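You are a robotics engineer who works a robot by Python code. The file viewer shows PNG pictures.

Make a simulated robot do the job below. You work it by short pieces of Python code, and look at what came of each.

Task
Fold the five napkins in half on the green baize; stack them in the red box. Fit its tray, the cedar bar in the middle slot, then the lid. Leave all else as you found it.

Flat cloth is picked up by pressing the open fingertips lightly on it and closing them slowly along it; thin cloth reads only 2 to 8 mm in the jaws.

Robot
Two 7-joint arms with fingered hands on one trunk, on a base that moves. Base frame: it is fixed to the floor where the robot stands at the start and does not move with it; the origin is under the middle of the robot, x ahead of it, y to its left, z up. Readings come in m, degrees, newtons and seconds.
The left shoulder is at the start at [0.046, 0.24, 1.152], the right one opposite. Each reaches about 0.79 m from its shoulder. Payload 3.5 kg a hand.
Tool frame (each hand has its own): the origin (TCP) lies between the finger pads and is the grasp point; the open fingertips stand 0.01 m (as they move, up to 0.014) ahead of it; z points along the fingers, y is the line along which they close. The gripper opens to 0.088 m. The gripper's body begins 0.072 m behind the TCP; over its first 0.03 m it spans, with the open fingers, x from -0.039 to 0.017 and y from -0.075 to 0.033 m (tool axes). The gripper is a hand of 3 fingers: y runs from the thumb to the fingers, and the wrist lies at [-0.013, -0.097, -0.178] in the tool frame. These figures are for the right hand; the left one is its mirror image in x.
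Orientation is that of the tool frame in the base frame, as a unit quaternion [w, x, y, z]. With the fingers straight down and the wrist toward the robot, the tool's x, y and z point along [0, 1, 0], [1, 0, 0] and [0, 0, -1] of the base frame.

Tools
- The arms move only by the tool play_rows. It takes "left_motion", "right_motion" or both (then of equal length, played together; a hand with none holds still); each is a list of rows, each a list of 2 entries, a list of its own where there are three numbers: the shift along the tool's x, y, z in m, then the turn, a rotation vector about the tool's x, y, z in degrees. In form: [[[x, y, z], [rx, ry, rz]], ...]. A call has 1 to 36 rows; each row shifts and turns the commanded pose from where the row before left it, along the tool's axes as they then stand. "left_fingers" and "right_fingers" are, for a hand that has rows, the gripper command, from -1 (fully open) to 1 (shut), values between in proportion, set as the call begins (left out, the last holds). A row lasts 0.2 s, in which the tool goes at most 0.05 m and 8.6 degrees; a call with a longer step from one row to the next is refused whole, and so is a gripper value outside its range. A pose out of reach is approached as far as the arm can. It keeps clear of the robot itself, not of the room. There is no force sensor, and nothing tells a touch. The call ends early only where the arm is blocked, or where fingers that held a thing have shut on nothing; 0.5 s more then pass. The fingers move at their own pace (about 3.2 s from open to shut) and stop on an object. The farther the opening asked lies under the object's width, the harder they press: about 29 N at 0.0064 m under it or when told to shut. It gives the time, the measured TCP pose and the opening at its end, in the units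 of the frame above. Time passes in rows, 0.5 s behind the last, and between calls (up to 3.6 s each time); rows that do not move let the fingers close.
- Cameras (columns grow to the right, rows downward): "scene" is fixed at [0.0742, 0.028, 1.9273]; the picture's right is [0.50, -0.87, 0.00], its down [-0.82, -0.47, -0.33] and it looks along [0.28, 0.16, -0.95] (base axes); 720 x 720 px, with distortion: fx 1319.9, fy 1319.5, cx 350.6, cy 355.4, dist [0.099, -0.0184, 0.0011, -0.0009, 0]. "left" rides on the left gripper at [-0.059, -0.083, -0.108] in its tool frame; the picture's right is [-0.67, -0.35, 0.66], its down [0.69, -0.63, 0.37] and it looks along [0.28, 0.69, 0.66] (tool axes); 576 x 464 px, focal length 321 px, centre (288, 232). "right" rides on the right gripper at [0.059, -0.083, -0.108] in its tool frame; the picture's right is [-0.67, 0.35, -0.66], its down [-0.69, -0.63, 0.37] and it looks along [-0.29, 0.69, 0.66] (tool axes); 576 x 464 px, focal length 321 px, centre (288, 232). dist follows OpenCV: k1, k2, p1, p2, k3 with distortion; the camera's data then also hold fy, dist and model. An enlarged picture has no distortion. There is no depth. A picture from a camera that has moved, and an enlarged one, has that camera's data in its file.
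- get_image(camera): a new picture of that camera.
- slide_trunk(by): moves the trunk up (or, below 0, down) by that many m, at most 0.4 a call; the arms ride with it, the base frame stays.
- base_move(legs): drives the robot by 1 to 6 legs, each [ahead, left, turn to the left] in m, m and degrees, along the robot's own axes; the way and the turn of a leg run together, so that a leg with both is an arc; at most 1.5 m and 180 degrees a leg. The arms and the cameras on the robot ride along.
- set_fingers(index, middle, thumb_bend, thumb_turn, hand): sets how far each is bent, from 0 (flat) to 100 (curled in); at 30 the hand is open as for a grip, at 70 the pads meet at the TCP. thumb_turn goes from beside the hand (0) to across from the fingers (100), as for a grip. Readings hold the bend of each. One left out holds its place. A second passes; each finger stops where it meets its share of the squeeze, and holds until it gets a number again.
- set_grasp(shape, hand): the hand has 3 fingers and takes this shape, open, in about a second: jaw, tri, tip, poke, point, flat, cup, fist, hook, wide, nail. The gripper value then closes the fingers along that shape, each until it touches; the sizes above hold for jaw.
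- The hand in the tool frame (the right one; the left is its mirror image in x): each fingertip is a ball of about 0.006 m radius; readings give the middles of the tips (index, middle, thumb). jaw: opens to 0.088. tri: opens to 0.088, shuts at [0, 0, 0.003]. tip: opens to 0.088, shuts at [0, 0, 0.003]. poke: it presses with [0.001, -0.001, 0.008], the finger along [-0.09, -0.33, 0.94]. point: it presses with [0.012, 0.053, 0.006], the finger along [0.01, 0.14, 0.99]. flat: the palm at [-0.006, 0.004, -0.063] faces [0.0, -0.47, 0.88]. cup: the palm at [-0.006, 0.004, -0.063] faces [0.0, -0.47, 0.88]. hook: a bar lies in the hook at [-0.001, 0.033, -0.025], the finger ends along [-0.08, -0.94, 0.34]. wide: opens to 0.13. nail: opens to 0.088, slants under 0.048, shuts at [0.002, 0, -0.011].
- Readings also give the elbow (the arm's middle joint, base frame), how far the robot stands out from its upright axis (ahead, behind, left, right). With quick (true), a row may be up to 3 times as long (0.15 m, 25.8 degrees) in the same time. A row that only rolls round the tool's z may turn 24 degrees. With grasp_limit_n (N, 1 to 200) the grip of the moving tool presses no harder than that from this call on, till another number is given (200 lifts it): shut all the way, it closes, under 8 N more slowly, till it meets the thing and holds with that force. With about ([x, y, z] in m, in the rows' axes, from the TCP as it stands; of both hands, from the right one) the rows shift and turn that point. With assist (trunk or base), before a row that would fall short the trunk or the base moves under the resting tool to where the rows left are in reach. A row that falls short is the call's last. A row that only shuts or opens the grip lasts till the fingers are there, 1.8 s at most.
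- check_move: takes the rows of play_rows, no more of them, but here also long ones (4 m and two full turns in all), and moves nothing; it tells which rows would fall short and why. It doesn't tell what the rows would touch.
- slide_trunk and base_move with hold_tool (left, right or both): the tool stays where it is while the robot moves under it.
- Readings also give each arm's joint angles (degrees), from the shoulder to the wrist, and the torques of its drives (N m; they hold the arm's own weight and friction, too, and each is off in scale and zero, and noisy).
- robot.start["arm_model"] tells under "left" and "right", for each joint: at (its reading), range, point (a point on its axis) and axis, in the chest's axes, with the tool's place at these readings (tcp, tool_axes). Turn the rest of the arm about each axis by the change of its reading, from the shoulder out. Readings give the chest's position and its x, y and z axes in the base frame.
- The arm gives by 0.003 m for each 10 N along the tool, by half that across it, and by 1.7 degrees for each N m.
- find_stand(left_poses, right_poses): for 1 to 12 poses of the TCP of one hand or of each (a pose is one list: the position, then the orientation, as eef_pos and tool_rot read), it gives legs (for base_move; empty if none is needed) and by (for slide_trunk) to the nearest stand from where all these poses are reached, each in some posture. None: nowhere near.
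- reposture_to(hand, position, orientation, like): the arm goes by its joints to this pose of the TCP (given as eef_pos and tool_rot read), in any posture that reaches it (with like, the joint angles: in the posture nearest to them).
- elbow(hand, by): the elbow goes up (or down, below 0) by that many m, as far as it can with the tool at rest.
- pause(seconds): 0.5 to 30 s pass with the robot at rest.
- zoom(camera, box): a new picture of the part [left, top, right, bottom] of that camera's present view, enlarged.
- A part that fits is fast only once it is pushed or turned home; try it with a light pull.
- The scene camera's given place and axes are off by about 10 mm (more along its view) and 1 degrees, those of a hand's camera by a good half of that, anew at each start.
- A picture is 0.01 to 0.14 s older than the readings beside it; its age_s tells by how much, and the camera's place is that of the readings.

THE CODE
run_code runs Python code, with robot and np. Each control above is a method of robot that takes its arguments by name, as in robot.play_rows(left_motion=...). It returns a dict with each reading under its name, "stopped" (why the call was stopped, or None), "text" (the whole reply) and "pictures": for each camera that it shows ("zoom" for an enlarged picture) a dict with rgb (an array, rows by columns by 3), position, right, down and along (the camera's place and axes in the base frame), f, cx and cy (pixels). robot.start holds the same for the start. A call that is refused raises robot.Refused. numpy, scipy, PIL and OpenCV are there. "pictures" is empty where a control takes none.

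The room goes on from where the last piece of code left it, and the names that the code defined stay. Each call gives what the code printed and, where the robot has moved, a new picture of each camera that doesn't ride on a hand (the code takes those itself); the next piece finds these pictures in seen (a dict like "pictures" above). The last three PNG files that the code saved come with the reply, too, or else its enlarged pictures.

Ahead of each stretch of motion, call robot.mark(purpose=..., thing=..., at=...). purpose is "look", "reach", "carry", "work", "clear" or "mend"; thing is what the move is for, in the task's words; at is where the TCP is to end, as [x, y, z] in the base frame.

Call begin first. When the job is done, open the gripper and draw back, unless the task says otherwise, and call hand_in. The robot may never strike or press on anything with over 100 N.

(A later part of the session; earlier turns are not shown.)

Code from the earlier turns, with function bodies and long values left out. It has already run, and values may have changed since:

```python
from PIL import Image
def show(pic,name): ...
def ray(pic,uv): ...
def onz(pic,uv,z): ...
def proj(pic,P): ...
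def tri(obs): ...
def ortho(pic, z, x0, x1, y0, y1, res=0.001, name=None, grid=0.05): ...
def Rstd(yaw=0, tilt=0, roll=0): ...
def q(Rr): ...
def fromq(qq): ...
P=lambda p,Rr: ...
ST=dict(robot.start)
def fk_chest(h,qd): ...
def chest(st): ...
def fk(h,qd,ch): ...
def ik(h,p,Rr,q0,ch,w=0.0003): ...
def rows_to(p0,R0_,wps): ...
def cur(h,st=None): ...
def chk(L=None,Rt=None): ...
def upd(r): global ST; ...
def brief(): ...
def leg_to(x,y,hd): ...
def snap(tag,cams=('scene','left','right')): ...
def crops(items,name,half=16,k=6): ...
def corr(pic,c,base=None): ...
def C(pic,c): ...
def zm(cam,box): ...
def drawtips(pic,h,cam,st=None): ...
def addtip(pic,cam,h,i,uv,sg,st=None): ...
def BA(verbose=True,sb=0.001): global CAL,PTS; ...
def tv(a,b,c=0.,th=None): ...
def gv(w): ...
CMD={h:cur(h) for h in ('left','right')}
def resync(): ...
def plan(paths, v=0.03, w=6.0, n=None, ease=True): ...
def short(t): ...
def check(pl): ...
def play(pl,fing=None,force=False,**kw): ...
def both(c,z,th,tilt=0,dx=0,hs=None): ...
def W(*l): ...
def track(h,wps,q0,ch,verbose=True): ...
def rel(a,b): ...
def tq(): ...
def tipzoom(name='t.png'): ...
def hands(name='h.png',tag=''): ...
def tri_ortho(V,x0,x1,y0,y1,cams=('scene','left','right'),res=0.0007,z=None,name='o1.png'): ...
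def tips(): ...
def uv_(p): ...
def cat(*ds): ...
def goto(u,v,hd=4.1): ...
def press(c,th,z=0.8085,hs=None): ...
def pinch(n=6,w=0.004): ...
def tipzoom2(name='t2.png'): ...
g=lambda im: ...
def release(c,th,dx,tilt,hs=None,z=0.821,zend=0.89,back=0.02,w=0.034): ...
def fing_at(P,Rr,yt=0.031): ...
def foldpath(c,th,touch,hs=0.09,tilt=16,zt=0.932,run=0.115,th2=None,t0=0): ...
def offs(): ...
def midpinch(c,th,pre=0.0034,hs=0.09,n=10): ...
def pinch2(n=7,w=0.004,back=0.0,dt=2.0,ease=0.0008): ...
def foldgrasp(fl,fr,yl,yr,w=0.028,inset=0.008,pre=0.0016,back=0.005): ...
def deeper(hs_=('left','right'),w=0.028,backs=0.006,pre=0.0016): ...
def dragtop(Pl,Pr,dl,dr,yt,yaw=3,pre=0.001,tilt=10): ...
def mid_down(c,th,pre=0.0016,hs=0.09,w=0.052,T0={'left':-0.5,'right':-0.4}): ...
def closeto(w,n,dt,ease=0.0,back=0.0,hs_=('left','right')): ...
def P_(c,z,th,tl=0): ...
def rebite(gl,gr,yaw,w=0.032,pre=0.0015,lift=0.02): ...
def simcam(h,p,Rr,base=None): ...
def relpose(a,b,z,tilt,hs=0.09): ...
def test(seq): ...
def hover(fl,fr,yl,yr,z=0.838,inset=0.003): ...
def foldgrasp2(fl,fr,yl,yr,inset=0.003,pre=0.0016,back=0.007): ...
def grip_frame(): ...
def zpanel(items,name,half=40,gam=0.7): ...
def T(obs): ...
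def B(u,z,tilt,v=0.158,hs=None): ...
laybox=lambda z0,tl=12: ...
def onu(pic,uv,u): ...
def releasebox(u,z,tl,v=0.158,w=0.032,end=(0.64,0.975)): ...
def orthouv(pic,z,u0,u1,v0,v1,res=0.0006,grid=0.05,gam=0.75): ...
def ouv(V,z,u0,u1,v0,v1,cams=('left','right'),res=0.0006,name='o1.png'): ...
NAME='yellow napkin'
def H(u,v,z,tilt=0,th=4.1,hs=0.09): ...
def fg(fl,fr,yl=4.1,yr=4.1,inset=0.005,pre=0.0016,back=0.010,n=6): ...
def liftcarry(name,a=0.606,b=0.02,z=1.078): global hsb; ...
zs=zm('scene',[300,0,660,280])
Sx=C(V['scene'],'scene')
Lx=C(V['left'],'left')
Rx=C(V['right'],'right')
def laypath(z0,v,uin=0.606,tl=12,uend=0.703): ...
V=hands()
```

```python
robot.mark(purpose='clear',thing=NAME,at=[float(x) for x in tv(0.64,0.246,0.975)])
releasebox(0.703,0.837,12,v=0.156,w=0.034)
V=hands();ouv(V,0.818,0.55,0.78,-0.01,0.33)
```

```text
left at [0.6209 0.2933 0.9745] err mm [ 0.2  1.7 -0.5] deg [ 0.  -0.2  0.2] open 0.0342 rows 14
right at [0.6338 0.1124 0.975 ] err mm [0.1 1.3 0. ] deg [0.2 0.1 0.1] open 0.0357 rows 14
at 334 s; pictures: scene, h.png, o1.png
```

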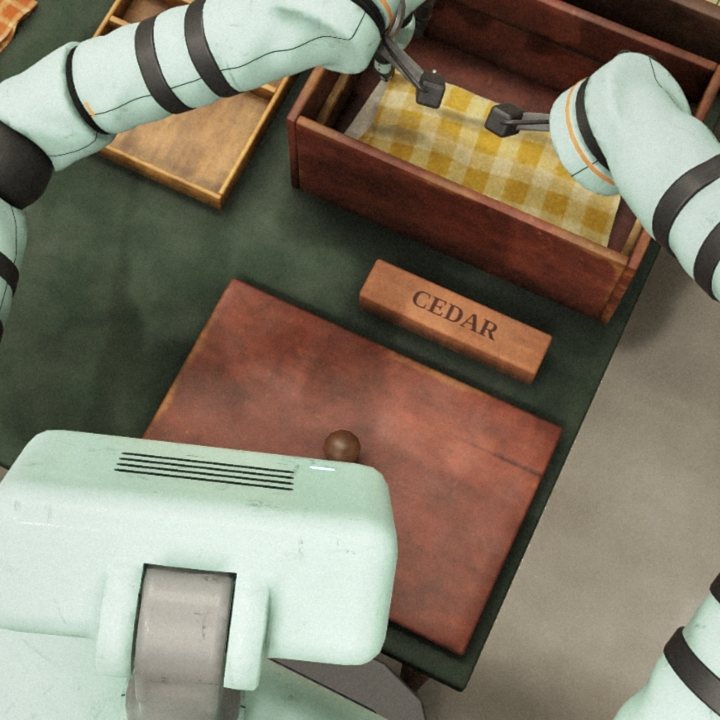

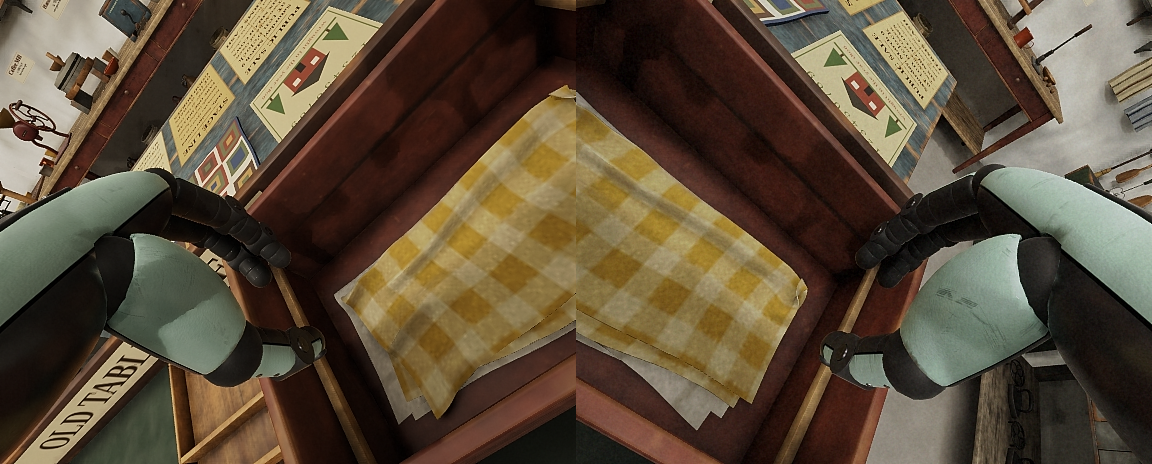

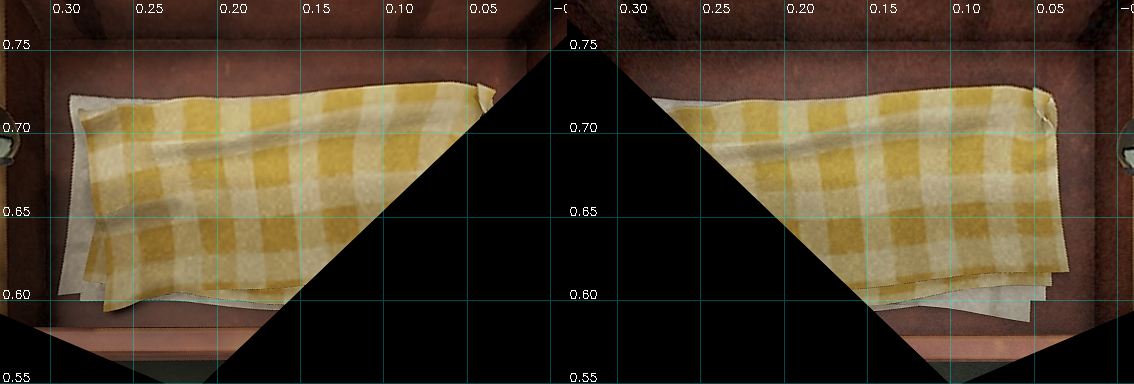

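```python
NAME='pink napkin'
robot.mark(purpose='reach',thing=NAME,at=[float(x) for x in tv(0.43,0.838,0.868)])
goto(-0.05,0.72)
play(plan(W(H(0.50,0.745,0.93),H(0.43,0.748,0.868,th=5.5)),v=0.028,w=4),fing=gv(0.022))
print(ST['left_elbow'],ST['right_elbow']);tips()
V=hands();ouv(V,0.804,0.32,0.53,0.59,0.91,res=0.00055);VP=V
Zy=zpanel([('left',(380,290)),('right',(200,290))],'z1.png',half=80,gam=0.9)
```

```text
base [-0.0948, 0.7121, 3.8] [-0.0436  0.7171]
left at [0.367  0.8659 0.8679] err mm [ 0.2 -0.5 -0.1] deg [ 0.  -0.2 -0.1] open 0.022 rows 9
right at [0.3835 0.6872 0.8687] err mm [-0.5 -0.   0.7] deg [ 0.2 -0.3  0.1] open 0.0198 rows 9
[0.212, 1.143, 0.983] [0.288, 0.437, 1.225]
L [[-0.0044, 0.0161, 0.0031], [0.0086, 0.0166, 0.0046], [-0.0004, -0.018, 0.002]] [60.0, 60.0, 60.0, 100.0] 
R [[0.0053, 0.0167, 0.0038], [-0.0088, 0.0171, 0.0032], [-0.0004, -0.0162, 0.0031]] [60.0, 60.0, 61.0, 100.0]
at 340 s; pictures: scene, h.png, o1.png, z1.png
```

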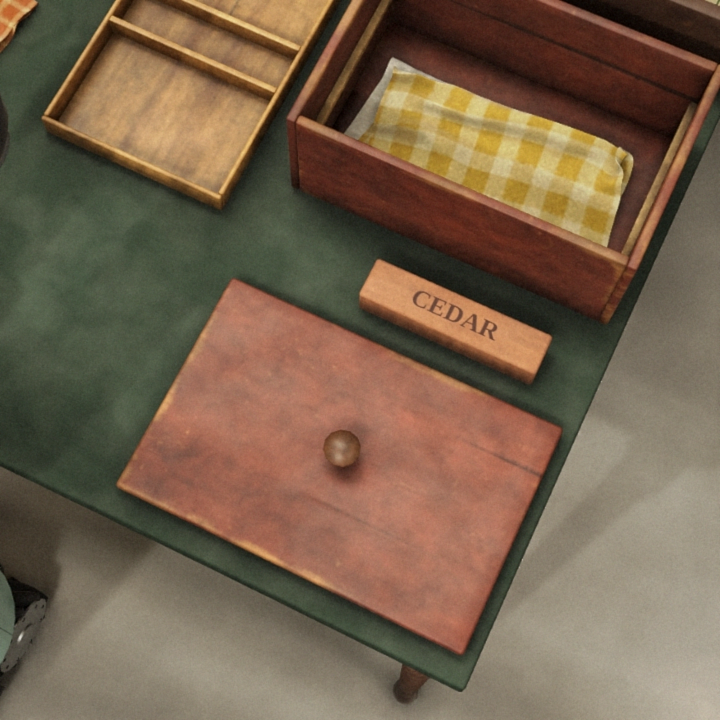

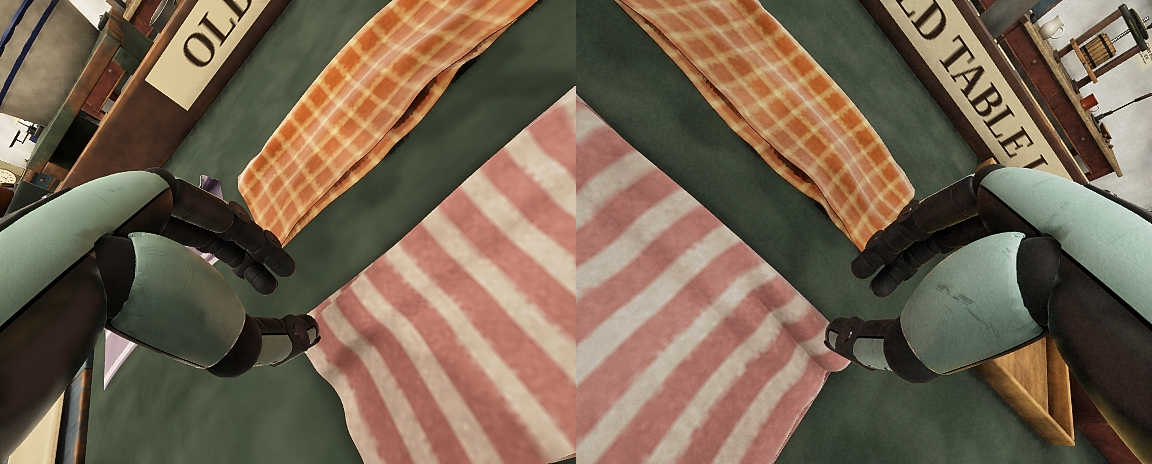

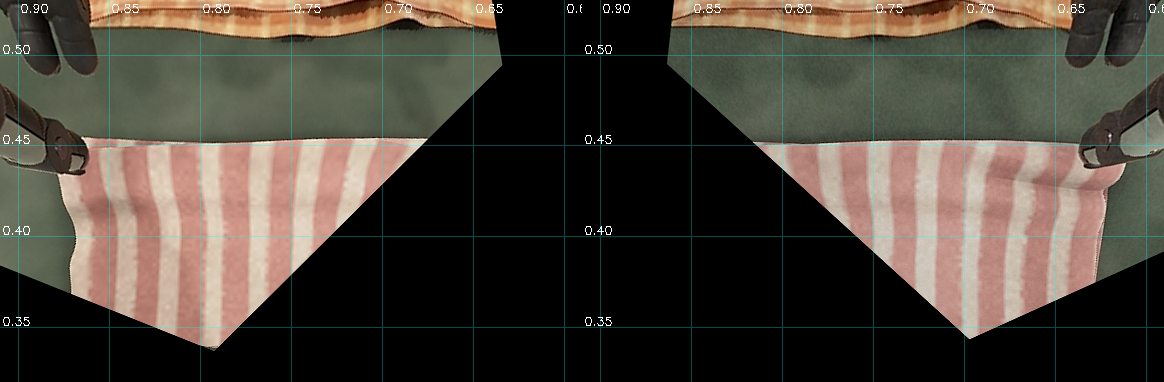

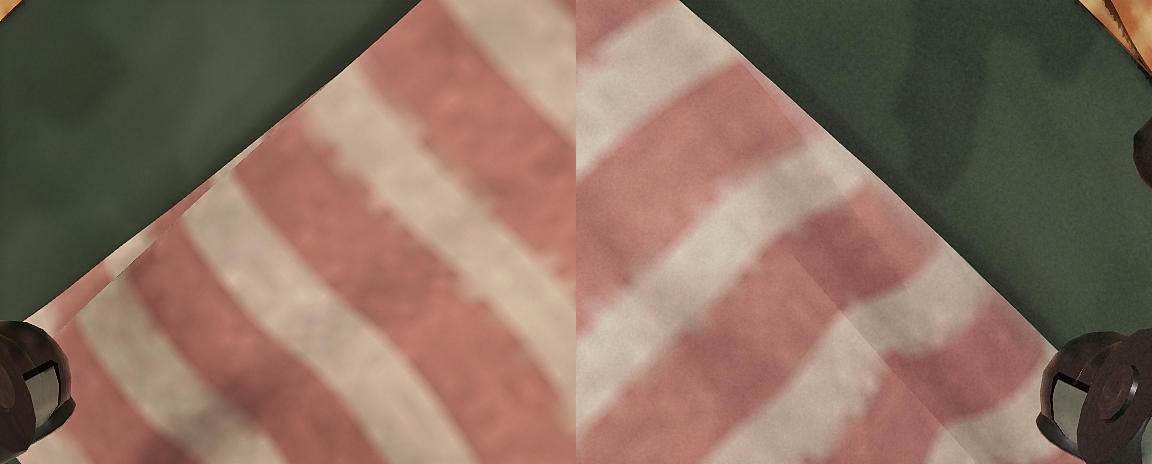

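```python
robot.mark(purpose='reach',thing=NAME,at=[float(x) for x in tv(0.435,0.838,0.811)])
fg((0.450,0.838),(0.447,0.659),back=0.009)
V=hands()
```

```text
left at [0.3827 0.8675 0.8112] err mm [-1.  -0.7  1.7] deg [-0.1 -0.1 -0.2] open 0.0224 rows 6
right at [0.3933 0.6887 0.8113] err mm [-1.  -0.3  2.6] deg [ 0.4 -0.  -0.1] open 0.0209 rows 6
tq L [9.4, 3.82, 4.24, 1.31, 0.04, 0.03, 0.03] R [9.4, 2.8, 3.17, -0.76, 0.16, 0.0, 0.05]
left at [0.3748 0.8672 0.8111] err mm [ 0.  -0.3  0.8] deg [ 0.1 -0.1 -0.1] open 0.0023 rows 6
right at [0.3858 0.6883 0.8111] err mm [ 0.5 -0.   1.6] deg [ 0.1 -0.4 -0.1] open 0.0011 rows 6
L [[-0.0059, 0.0059, 0.0037], [0.01, 0.0053, 0.0036], [-0.0005, -0.0047, 0.0015]] [70.0, 70.0, 68.0, 100.0] 
R [[0.0047, 0.005, 0.0042], [-0.0089, 0.004, 0.003], [0.0003, -0.0072, 0.0024]] [69.0, 70.0, 68.0, 100.0]
at 345 s; pictures: scene, t0.png, t2.png, h.png
```

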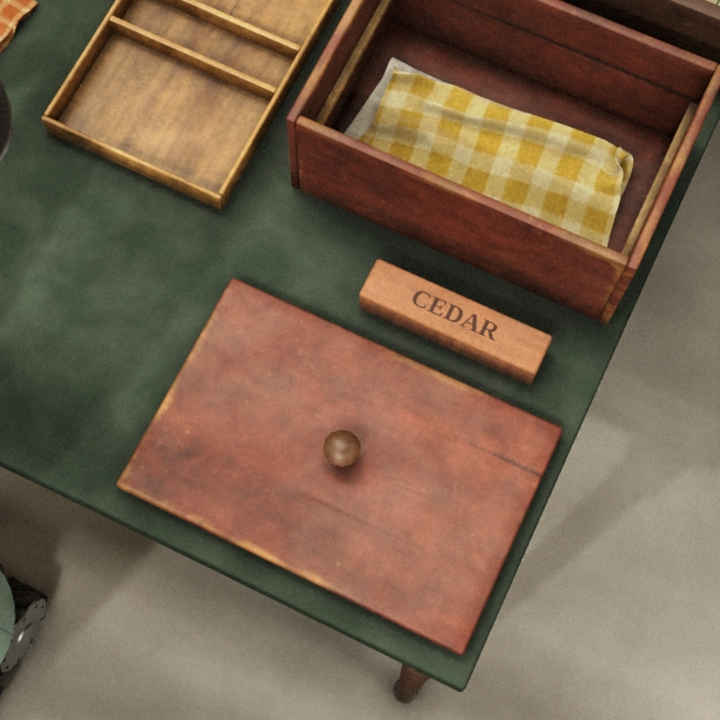

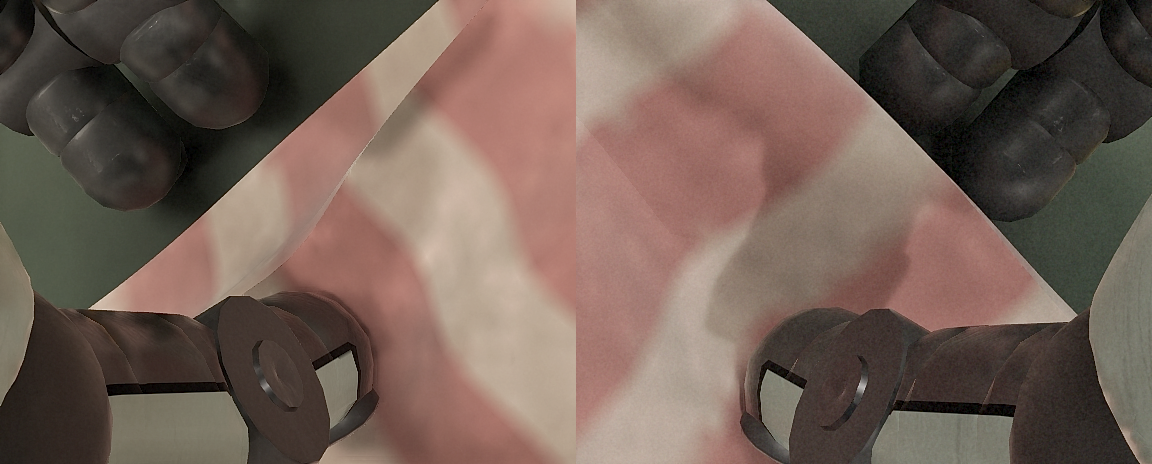

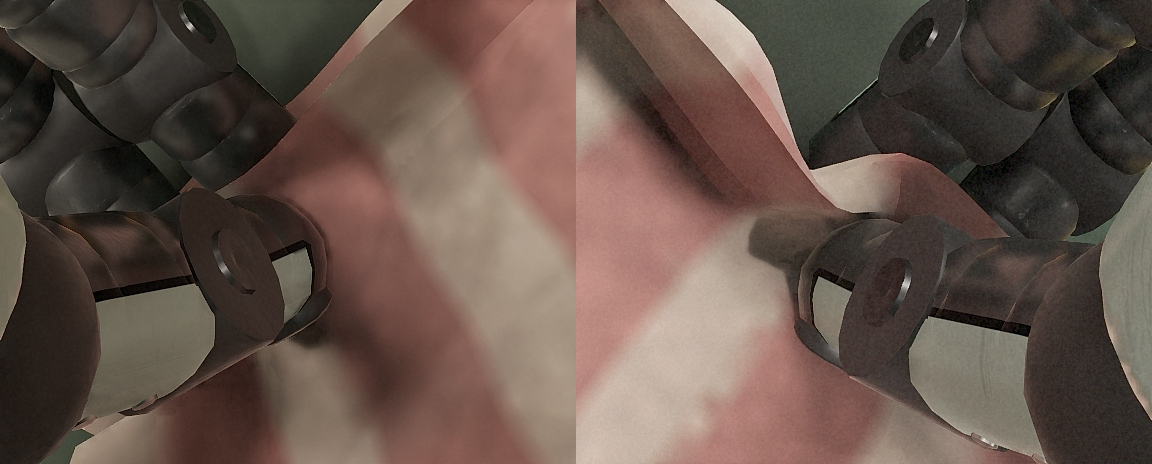

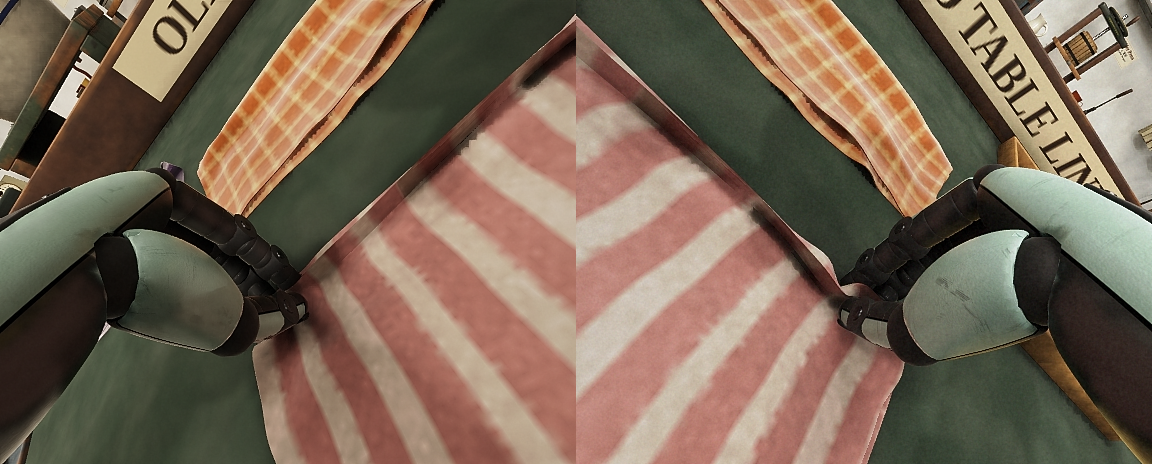

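```python
V=liftcarry(NAME)
```

```text
[0.4347 0.7488] 0.08976921103736407 3.3710638078212445
left at [0.502  0.862  1.0776] err mm [-0.5 -0.8 -0.4] deg [ 0.2 -0.1  0. ] open 0.0 rows 15
right at [0.5147 0.681  1.0784] err mm [ 0.1 -0.6  0.4] deg [0.2 0.1 0.2] open 0.0 rows 15
L [[-0.0048, 0.0046, 0.0025], [0.0089, 0.0052, 0.0033], [0.0001, -0.0071, 0.0027]] [70.0, 70.0, 70.0, 100.0] 
R [[0.0046, 0.0022, 0.0035], [-0.0089, 0.004, 0.003], [0.0002, -0.0088, 0.0015]] [70.0, 70.0, 68.0, 100.0]
[96.8, 44.4, -37.9, 91.7, 105.5, -133.2, 102.4] [141.4, 50.8, -107.2, 88.5, -104.1, 74.6, -135.0] [0.272, 1.069, 1.099] [0.249, 0.425, 1.279] [0.65, 0.24, 0.41, 0.38]
at 349 s; pictures: scene, h.png, t2.png
```

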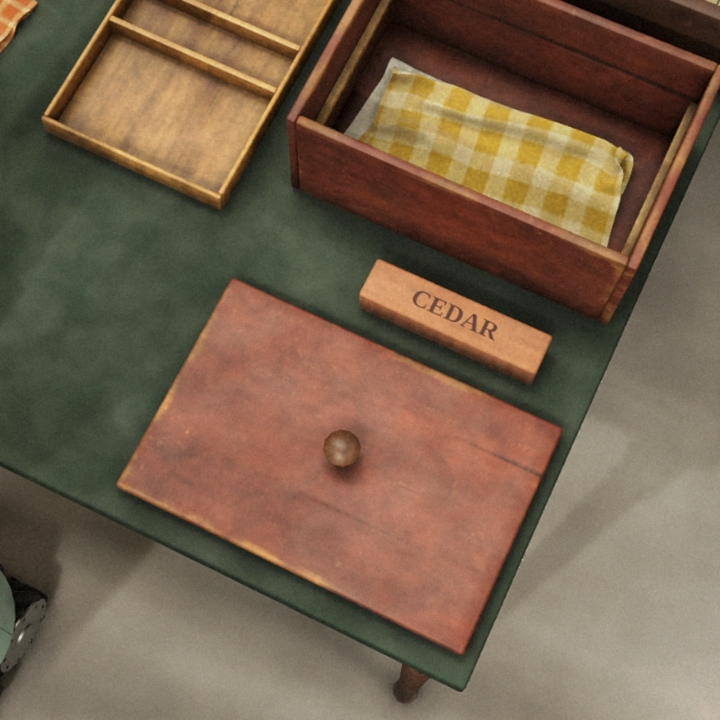

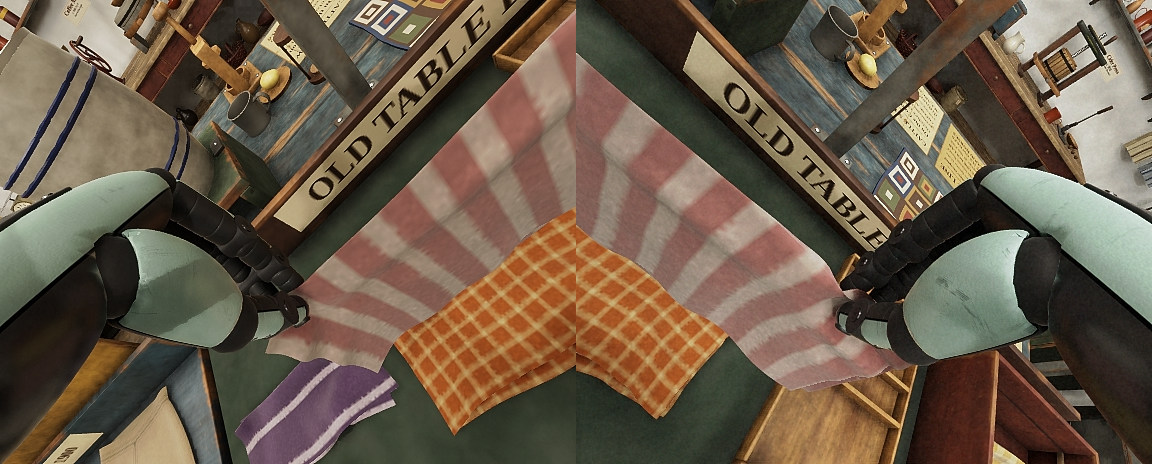

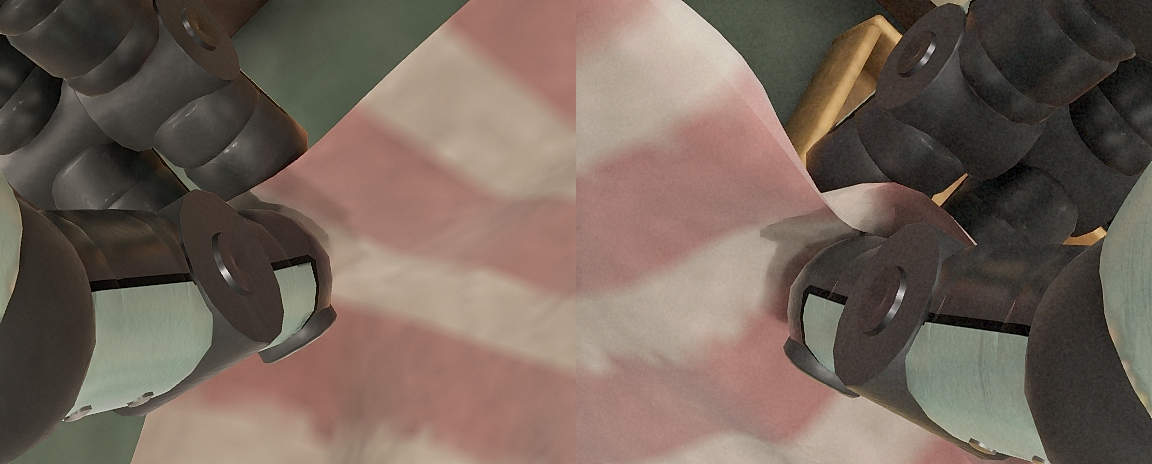

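```python
def tobox(name):
    robot.mark(purpose='carry',thing=name,at=[float(x) for x in tv(0.606,0.248,1.078)])
    r=goto(0.0,0.14);print(uv_(cur('left')[0]),uv_(cur('right')[0]),cur('left')[0][2])
    V=snap('box');Image.fromarray(np.hstack([V['left']['rgb'],V['right']['rgb']])).save('h.png')
    zs=zm('scene',[300,0,660,280]);show(zs,'z1.png');return V,C(zs,'scene')
V,zs=tobox(NAME)
```

```text
base [-0.0087, 0.1339, 3.8] [0.0009 0.1342]
[0.6046 0.2467] [0.605  0.0657] 1.0778
at 352 s; pictures: scene, h.png, z1.png
```

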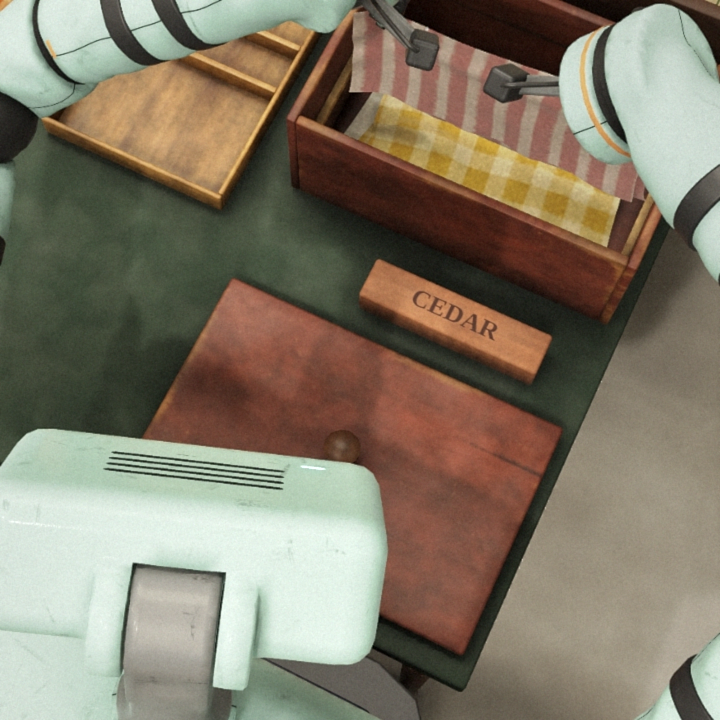

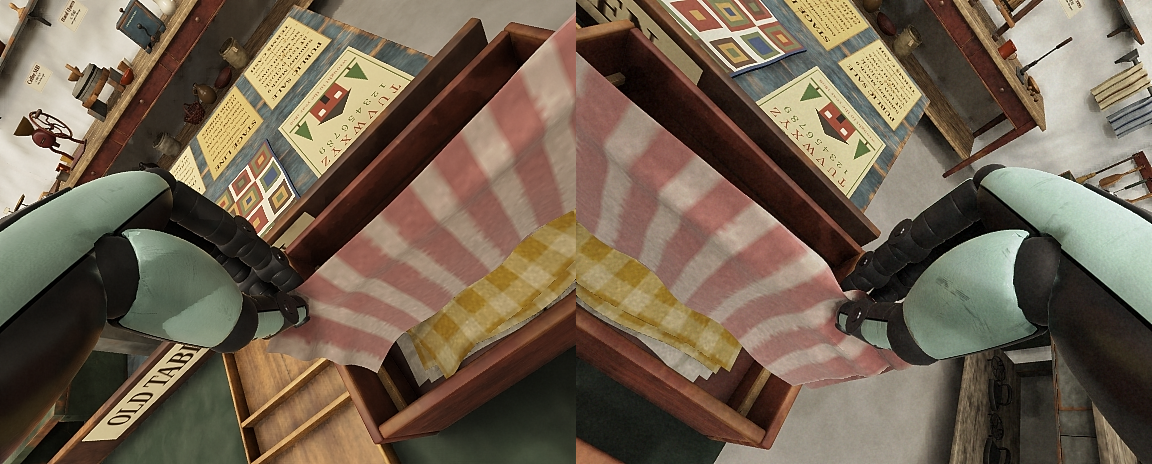

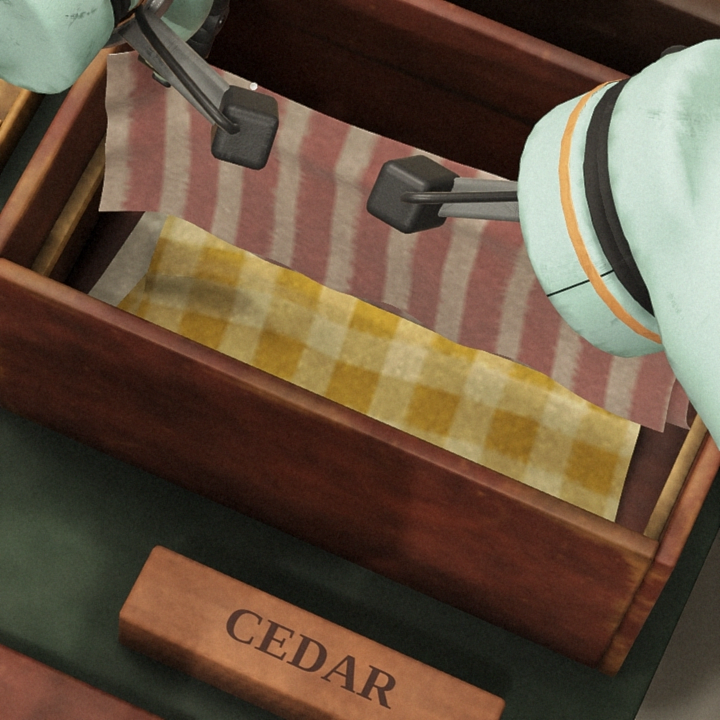

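```python
Sx=C(V['scene'],'scene');Lx=C(V['left'],'left');Rx=C(V['right'],'right')
T([(Rx,(217,386)),(zs,(663,432))]);T([(Rx,(229,388)),(zs,(686,429))]);T([(Lx,(378,373)),(zs,(99,211))]);T([(Lx,(266,351)),(zs,(108,54))])
```

```text
u,v,z [0.5952 0.0249 0.9707] [0.0013, 0.0013]
u,v,z [0.5982 0.0173 0.9737] [0.0018, 0.0018]
u,v,z [0.5897 0.2685 0.968 ] [0.0001, 0.0001]
u,v,z [0.5908 0.2663 1.0777] [0.0006, 0.0006]
at 352 s; pictures: none, as the robot has not moved
```

```python
def laypath2(z0,v,L=0.11,uin=0.604,tl=12,uend=0.703,ut=0.606):
    return W(B(uin,1.045,0,v),B(uin-0.003,0.995,0,v),B(ut-0.010,z0+L+0.018,1,v),B(ut,z0+L,2,v),B(ut+0.42*(uend-ut),z0+0.02+0.57*(L-0.02),6,v),B(ut+0.78*(uend-ut),z0+0.02+0.21*(L-0.02),10,v),B(uend,z0+0.02,tl,v))
robot.mark(purpose='carry',thing=NAME,at=[float(x) for x in tv(0.703,0.257,0.845)])
play(plan(laypath2(0.825,0.167,0.108),v=0.02,w=4));tips()
V=hands()
```

```text
left at [0.6826 0.3064 0.8447] err mm [-0.2 -1.  -0.3] deg [ 0.2 -0.1 -0. ] open 0.0 rows 17
right at [0.696  0.1254 0.8448] err mm [ 0.2 -0.9 -0.2] deg [ 0.  -0.1 -0.1] open 0.0 rows 17
L [[-0.0048, 0.0046, 0.0025], [0.0089, 0.0052, 0.0033], [0.0001, -0.0071, 0.0027]] [70.0, 70.0, 70.0, 100.0] 
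R [[0.0046, 0.0022, 0.0035], [-0.0089, 0.004, 0.003], [0.0002, -0.0088, 0.0015]] [70.0, 70.0, 68.0, 100.0]
at 356 s; pictures: scene, h.png
```

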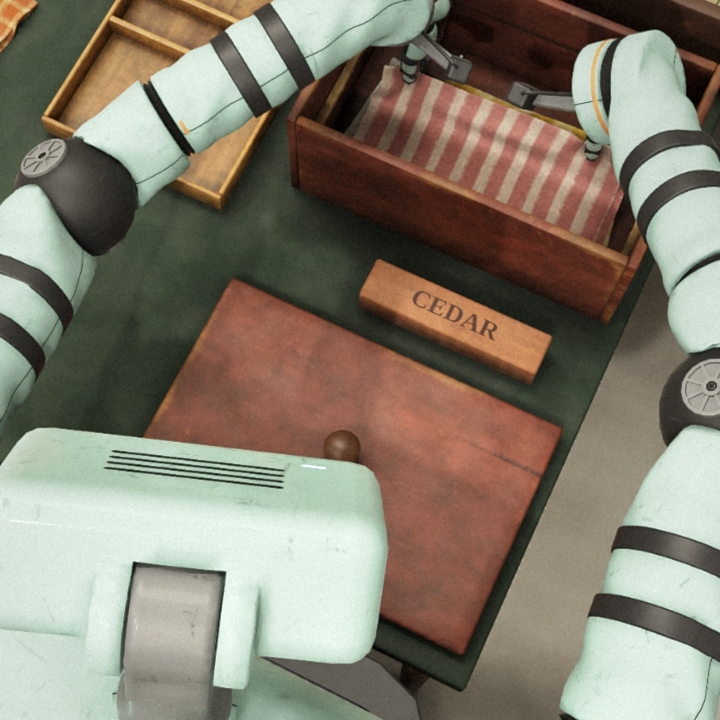

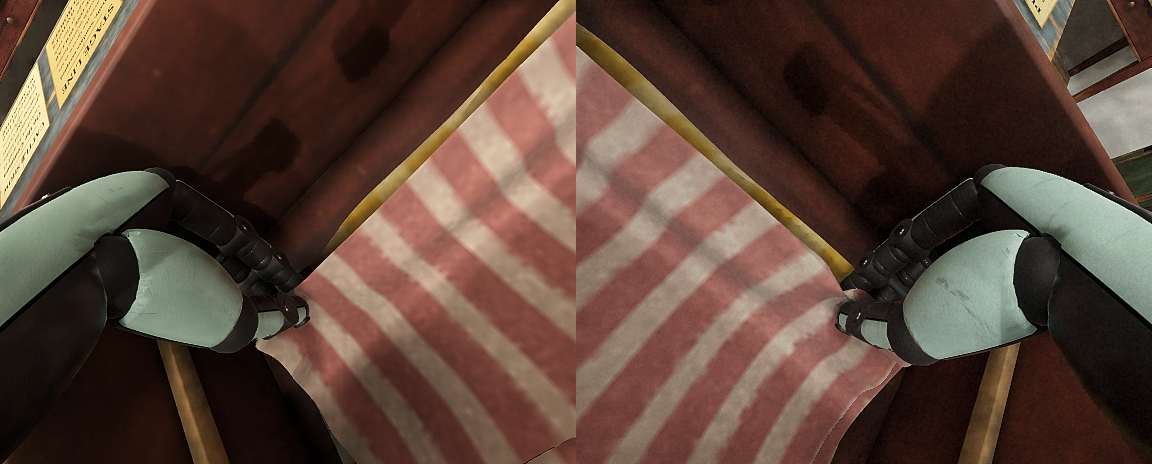

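```python
robot.mark(purpose='clear',thing=NAME,at=[float(x) for x in tv(0.64,0.257,0.975)])
releasebox(0.703,0.845,12,v=0.167,w=0.034)
V=hands();ouv(V,0.825,0.55,0.78,-0.01,0.33);VS3=V
```

```text
left at [0.6194 0.3019 0.975 ] err mm [-0.5 -1.   0. ] deg [ 0.  -0.2  0.1] open 0.0327 rows 14
right at [0.6327 0.1208 0.9747] err mm [-0.2 -1.  -0.3] deg [-0.1  0.1  0. ] open 0.0331 rows 14
at 360 s; pictures: scene, h.png, o1.png
```

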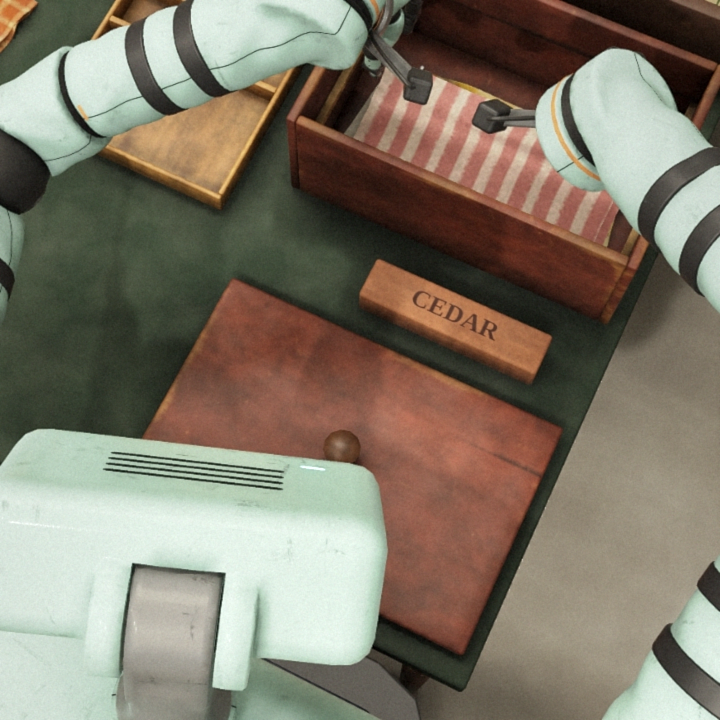

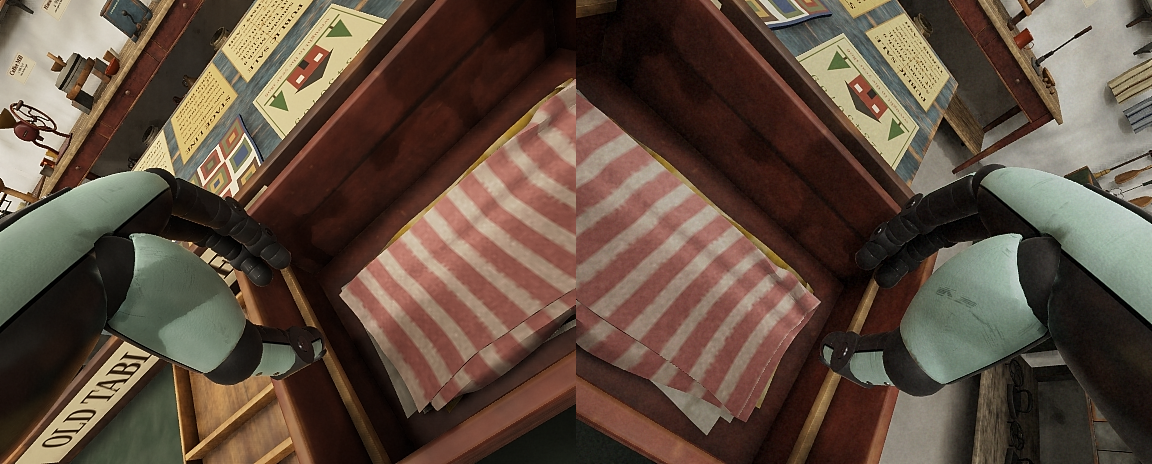

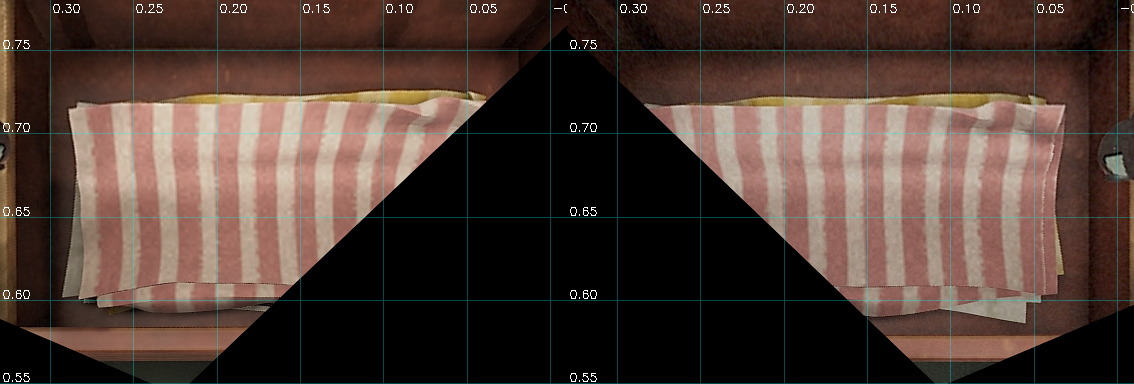

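```python
NAME='orange napkin'
robot.mark(purpose='reach',thing=NAME,at=[float(x) for x in tv(0.615,0.836,0.868)])
goto(-0.01,0.72)
play(plan(W(H(0.615,0.746,0.868,th=4.1)),v=0.026,w=4),fing=gv(0.022))
print(ST['left_elbow'],ST['right_elbow']);tips()
V=hands();ouv(V,0.804,0.50,0.70,0.59,0.91,res=0.00055);VO=V
Zy=zpanel([('left',(380,290)),('right',(200,290))],'z1.png',half=80,gam=0.9)
```

```text
base [-0.0656, 0.715, 4.1] [-0.0143  0.7179]
left at [0.5536 0.8777 0.8684] err mm [-0.1 -0.1  0.4] deg [ 0.2 -0.1 -0.2] open 0.0201 rows 5
right at [0.5666 0.6974 0.8678] err mm [ 0.1 -0.9 -0.2] deg [-0.2 -0.  -0.2] open 0.0209 rows 5
[0.272, 1.089, 0.96] [0.341, 0.457, 1.184]
L [[-0.0051, 0.0162, 0.0042], [0.0089, 0.0169, 0.0033], [-0.0004, -0.0171, 0.0027]] [60.0, 60.0, 61.0, 100.0] 
R [[0.0054, 0.0168, 0.0034], [-0.0087, 0.017, 0.0035], [0.0006, -0.0173, 0.0031]] [61.0, 60.0, 61.0, 100.0]
at 365 s; pictures: scene, h.png, o1.png, z1.png
```

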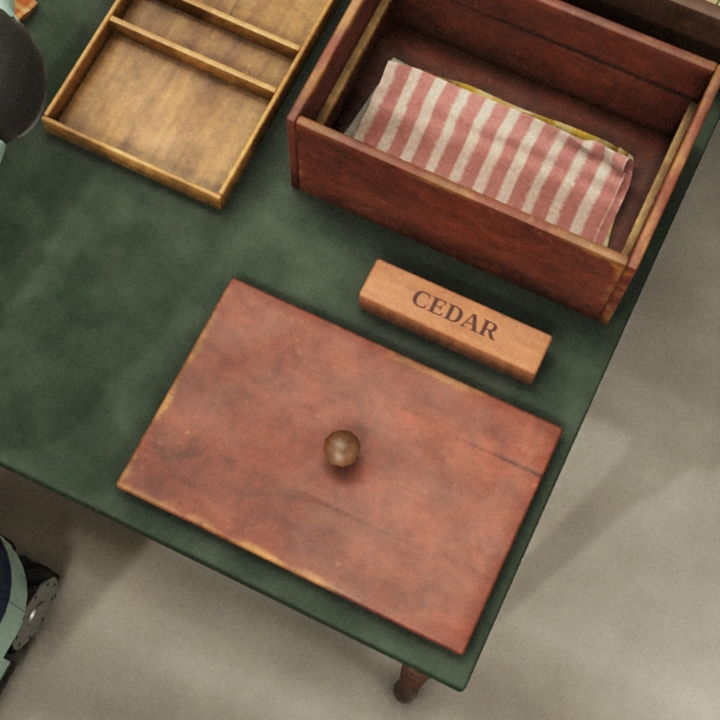

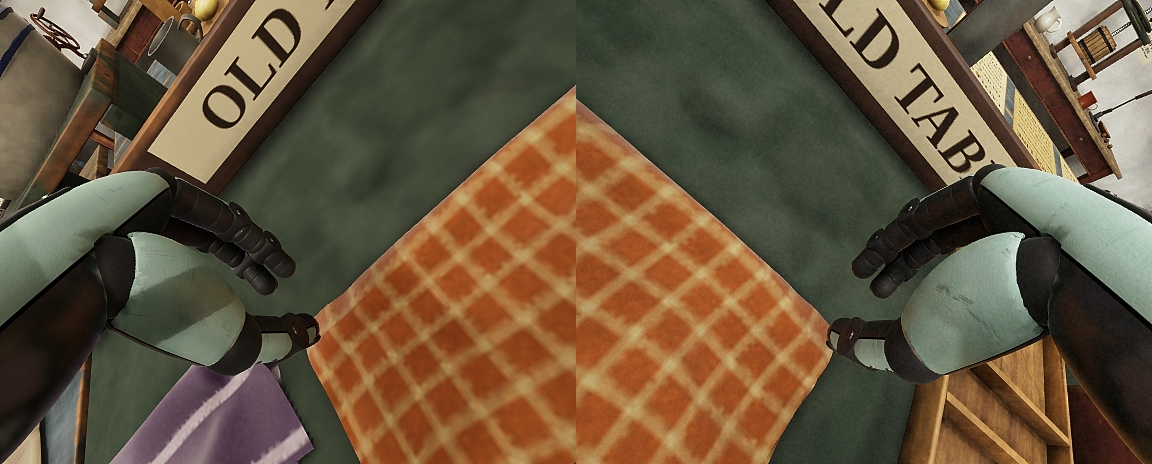

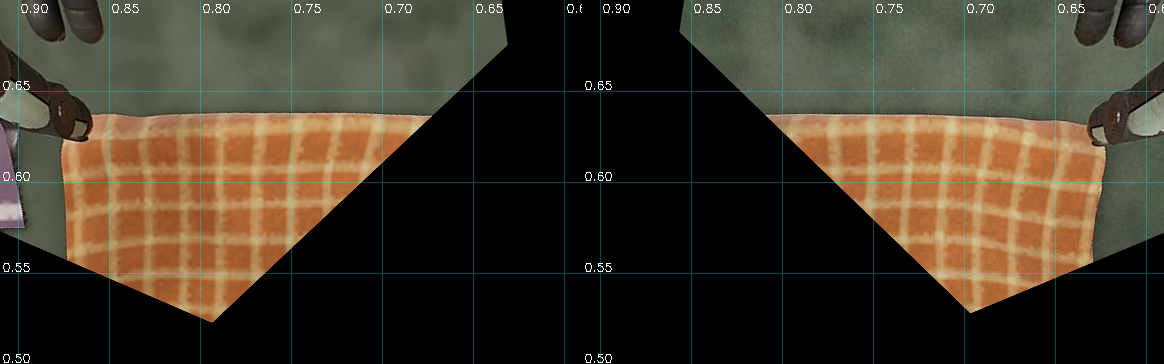

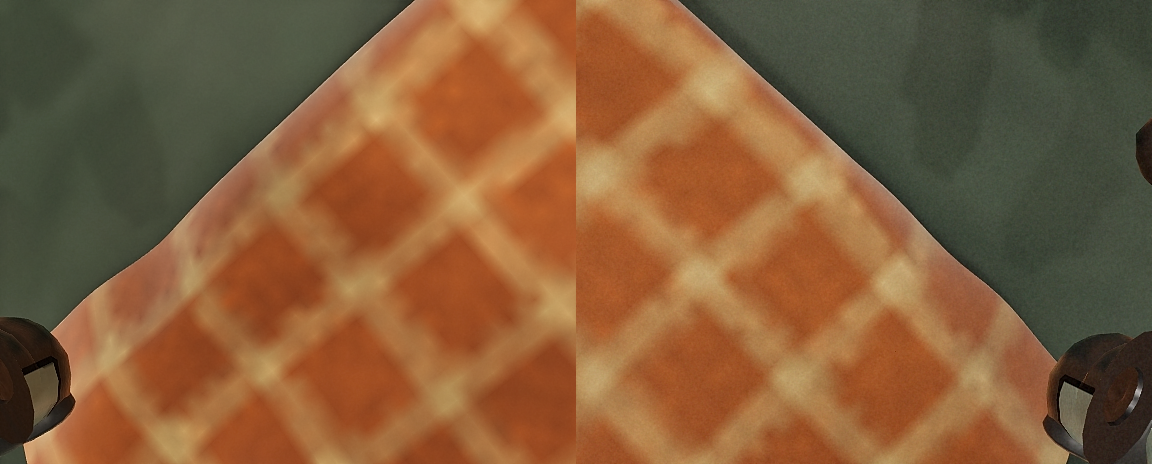

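```python
def standup(fl,fr,yl=4.1,yr=4.1,inset=-0.001,drag=0.012):
    o=offs();Y={'left':yl,'right':yr};F={'left':fl,'right':fr}
    P=lambda h,s,z:tv(F[h][0],F[h][1],z)-tv(inset+drag*s,0,0,Y[h])-o[h]
    G={h:(P(h,0,0.8102),Rstd(Y[h],-4)) for h in CMD};U={h:(G[h][0]+[0,0,0.022],G[h][1]) for h in G}
    a=plan(W(U,G),v=0.014,w=4)
    for h in CMD: a[h]+=[(P(h,s,z),Rstd(Y[h],t)) for s,z,t in [(0,0.8102,-4),(0.3,0.8102,-4),(0.7,0.8102,-4),(1,0.8098,-2)]]
    play(a);tq();tipzoom2('t0.png')
def closeback(back=0.009,yl=4.1,yr=4.1):
    Y={'left':yl,'right':yr};a={}
    for h in CMD:
        p0=CMD[h][0].copy()
        a[h]=[(p0-tv(back*s,0,0,Y[h])+[0,0,dz],Rstd(Y[h],t)) for s,dz,t in [(0,-0.0002,-1),(0.25,-0.0002,-0.5),(0.55,0,0),(0.85,0.0002,0.5),(1,0.0004,1),(1,0.0004,1)]]
    try: play(a,fing=gv(0.004))
    except RuntimeError as e: print(e)
    tips();tipzoom2()
robot.mark(purpose='reach',thing=NAME,at=[float(x) for x in tv(0.624,0.839,0.811)])
standup((0.635,0.839),(0.632,0.660));V=hands()
```

```text
left at [0.5626 0.8809 0.8121] err mm [ 0.1 -0.7  2.7] deg [-0.2 -0.1  0. ] open 0.0205 rows 10
right at [0.5724 0.7033 0.8121] err mm [ 0.3 -0.3  2.1] deg [ 0.1 -0.1  0.4] open 0.0217 rows 10
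tq L [11.11, 3.11, 3.25, 1.03, 0.46, -0.04, -0.01] R [11.97, 2.54, 3.72, -1.09, 0.3, 0.14, -0.03]
at 368 s; pictures: scene, t0.png, h.png
```

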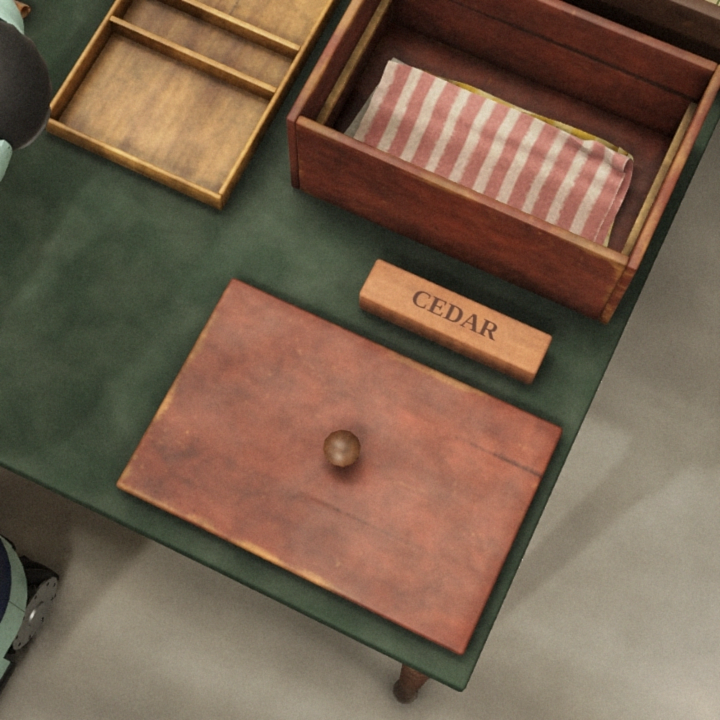

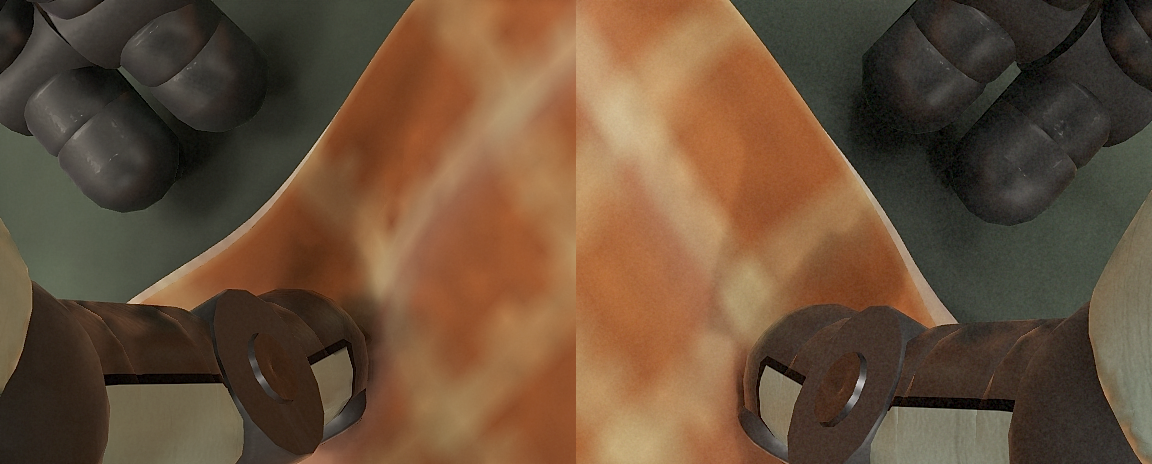

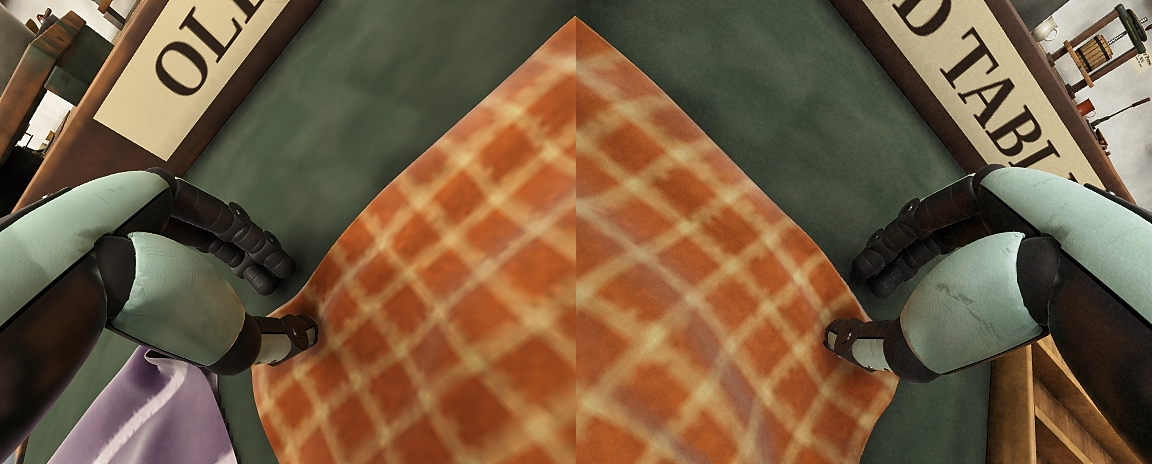

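```python
robot.mark(purpose='reach',thing=NAME,at=[float(x) for x in tv(0.615,0.839,0.811)])
closeback(0.008);V=hands()
```

```text
left at [0.5546 0.8803 0.8103] err mm [ 0.1 -0.7  0.5] deg [ 0.  -0.3  0.1] open 0.0053 rows 6
right at [0.564  0.7017 0.8107] err mm [-0.2 -1.3  0.3] deg [-0.  -0.1  0. ] open 0.0038 rows 6
L [[-0.0035, 0.0062, 0.0035], [0.0092, 0.0065, 0.0021], [0.0005, -0.0071, 0.0013]] [70.0, 70.0, 68.0, 100.0] 
R [[0.0058, 0.0064, 0.0032], [-0.0097, 0.0051, 0.0023], [0.0003, -0.0051, 0.0007]] [70.0, 70.0, 68.0, 100.0]
at 370 s; pictures: scene, t2.png, h.png
```

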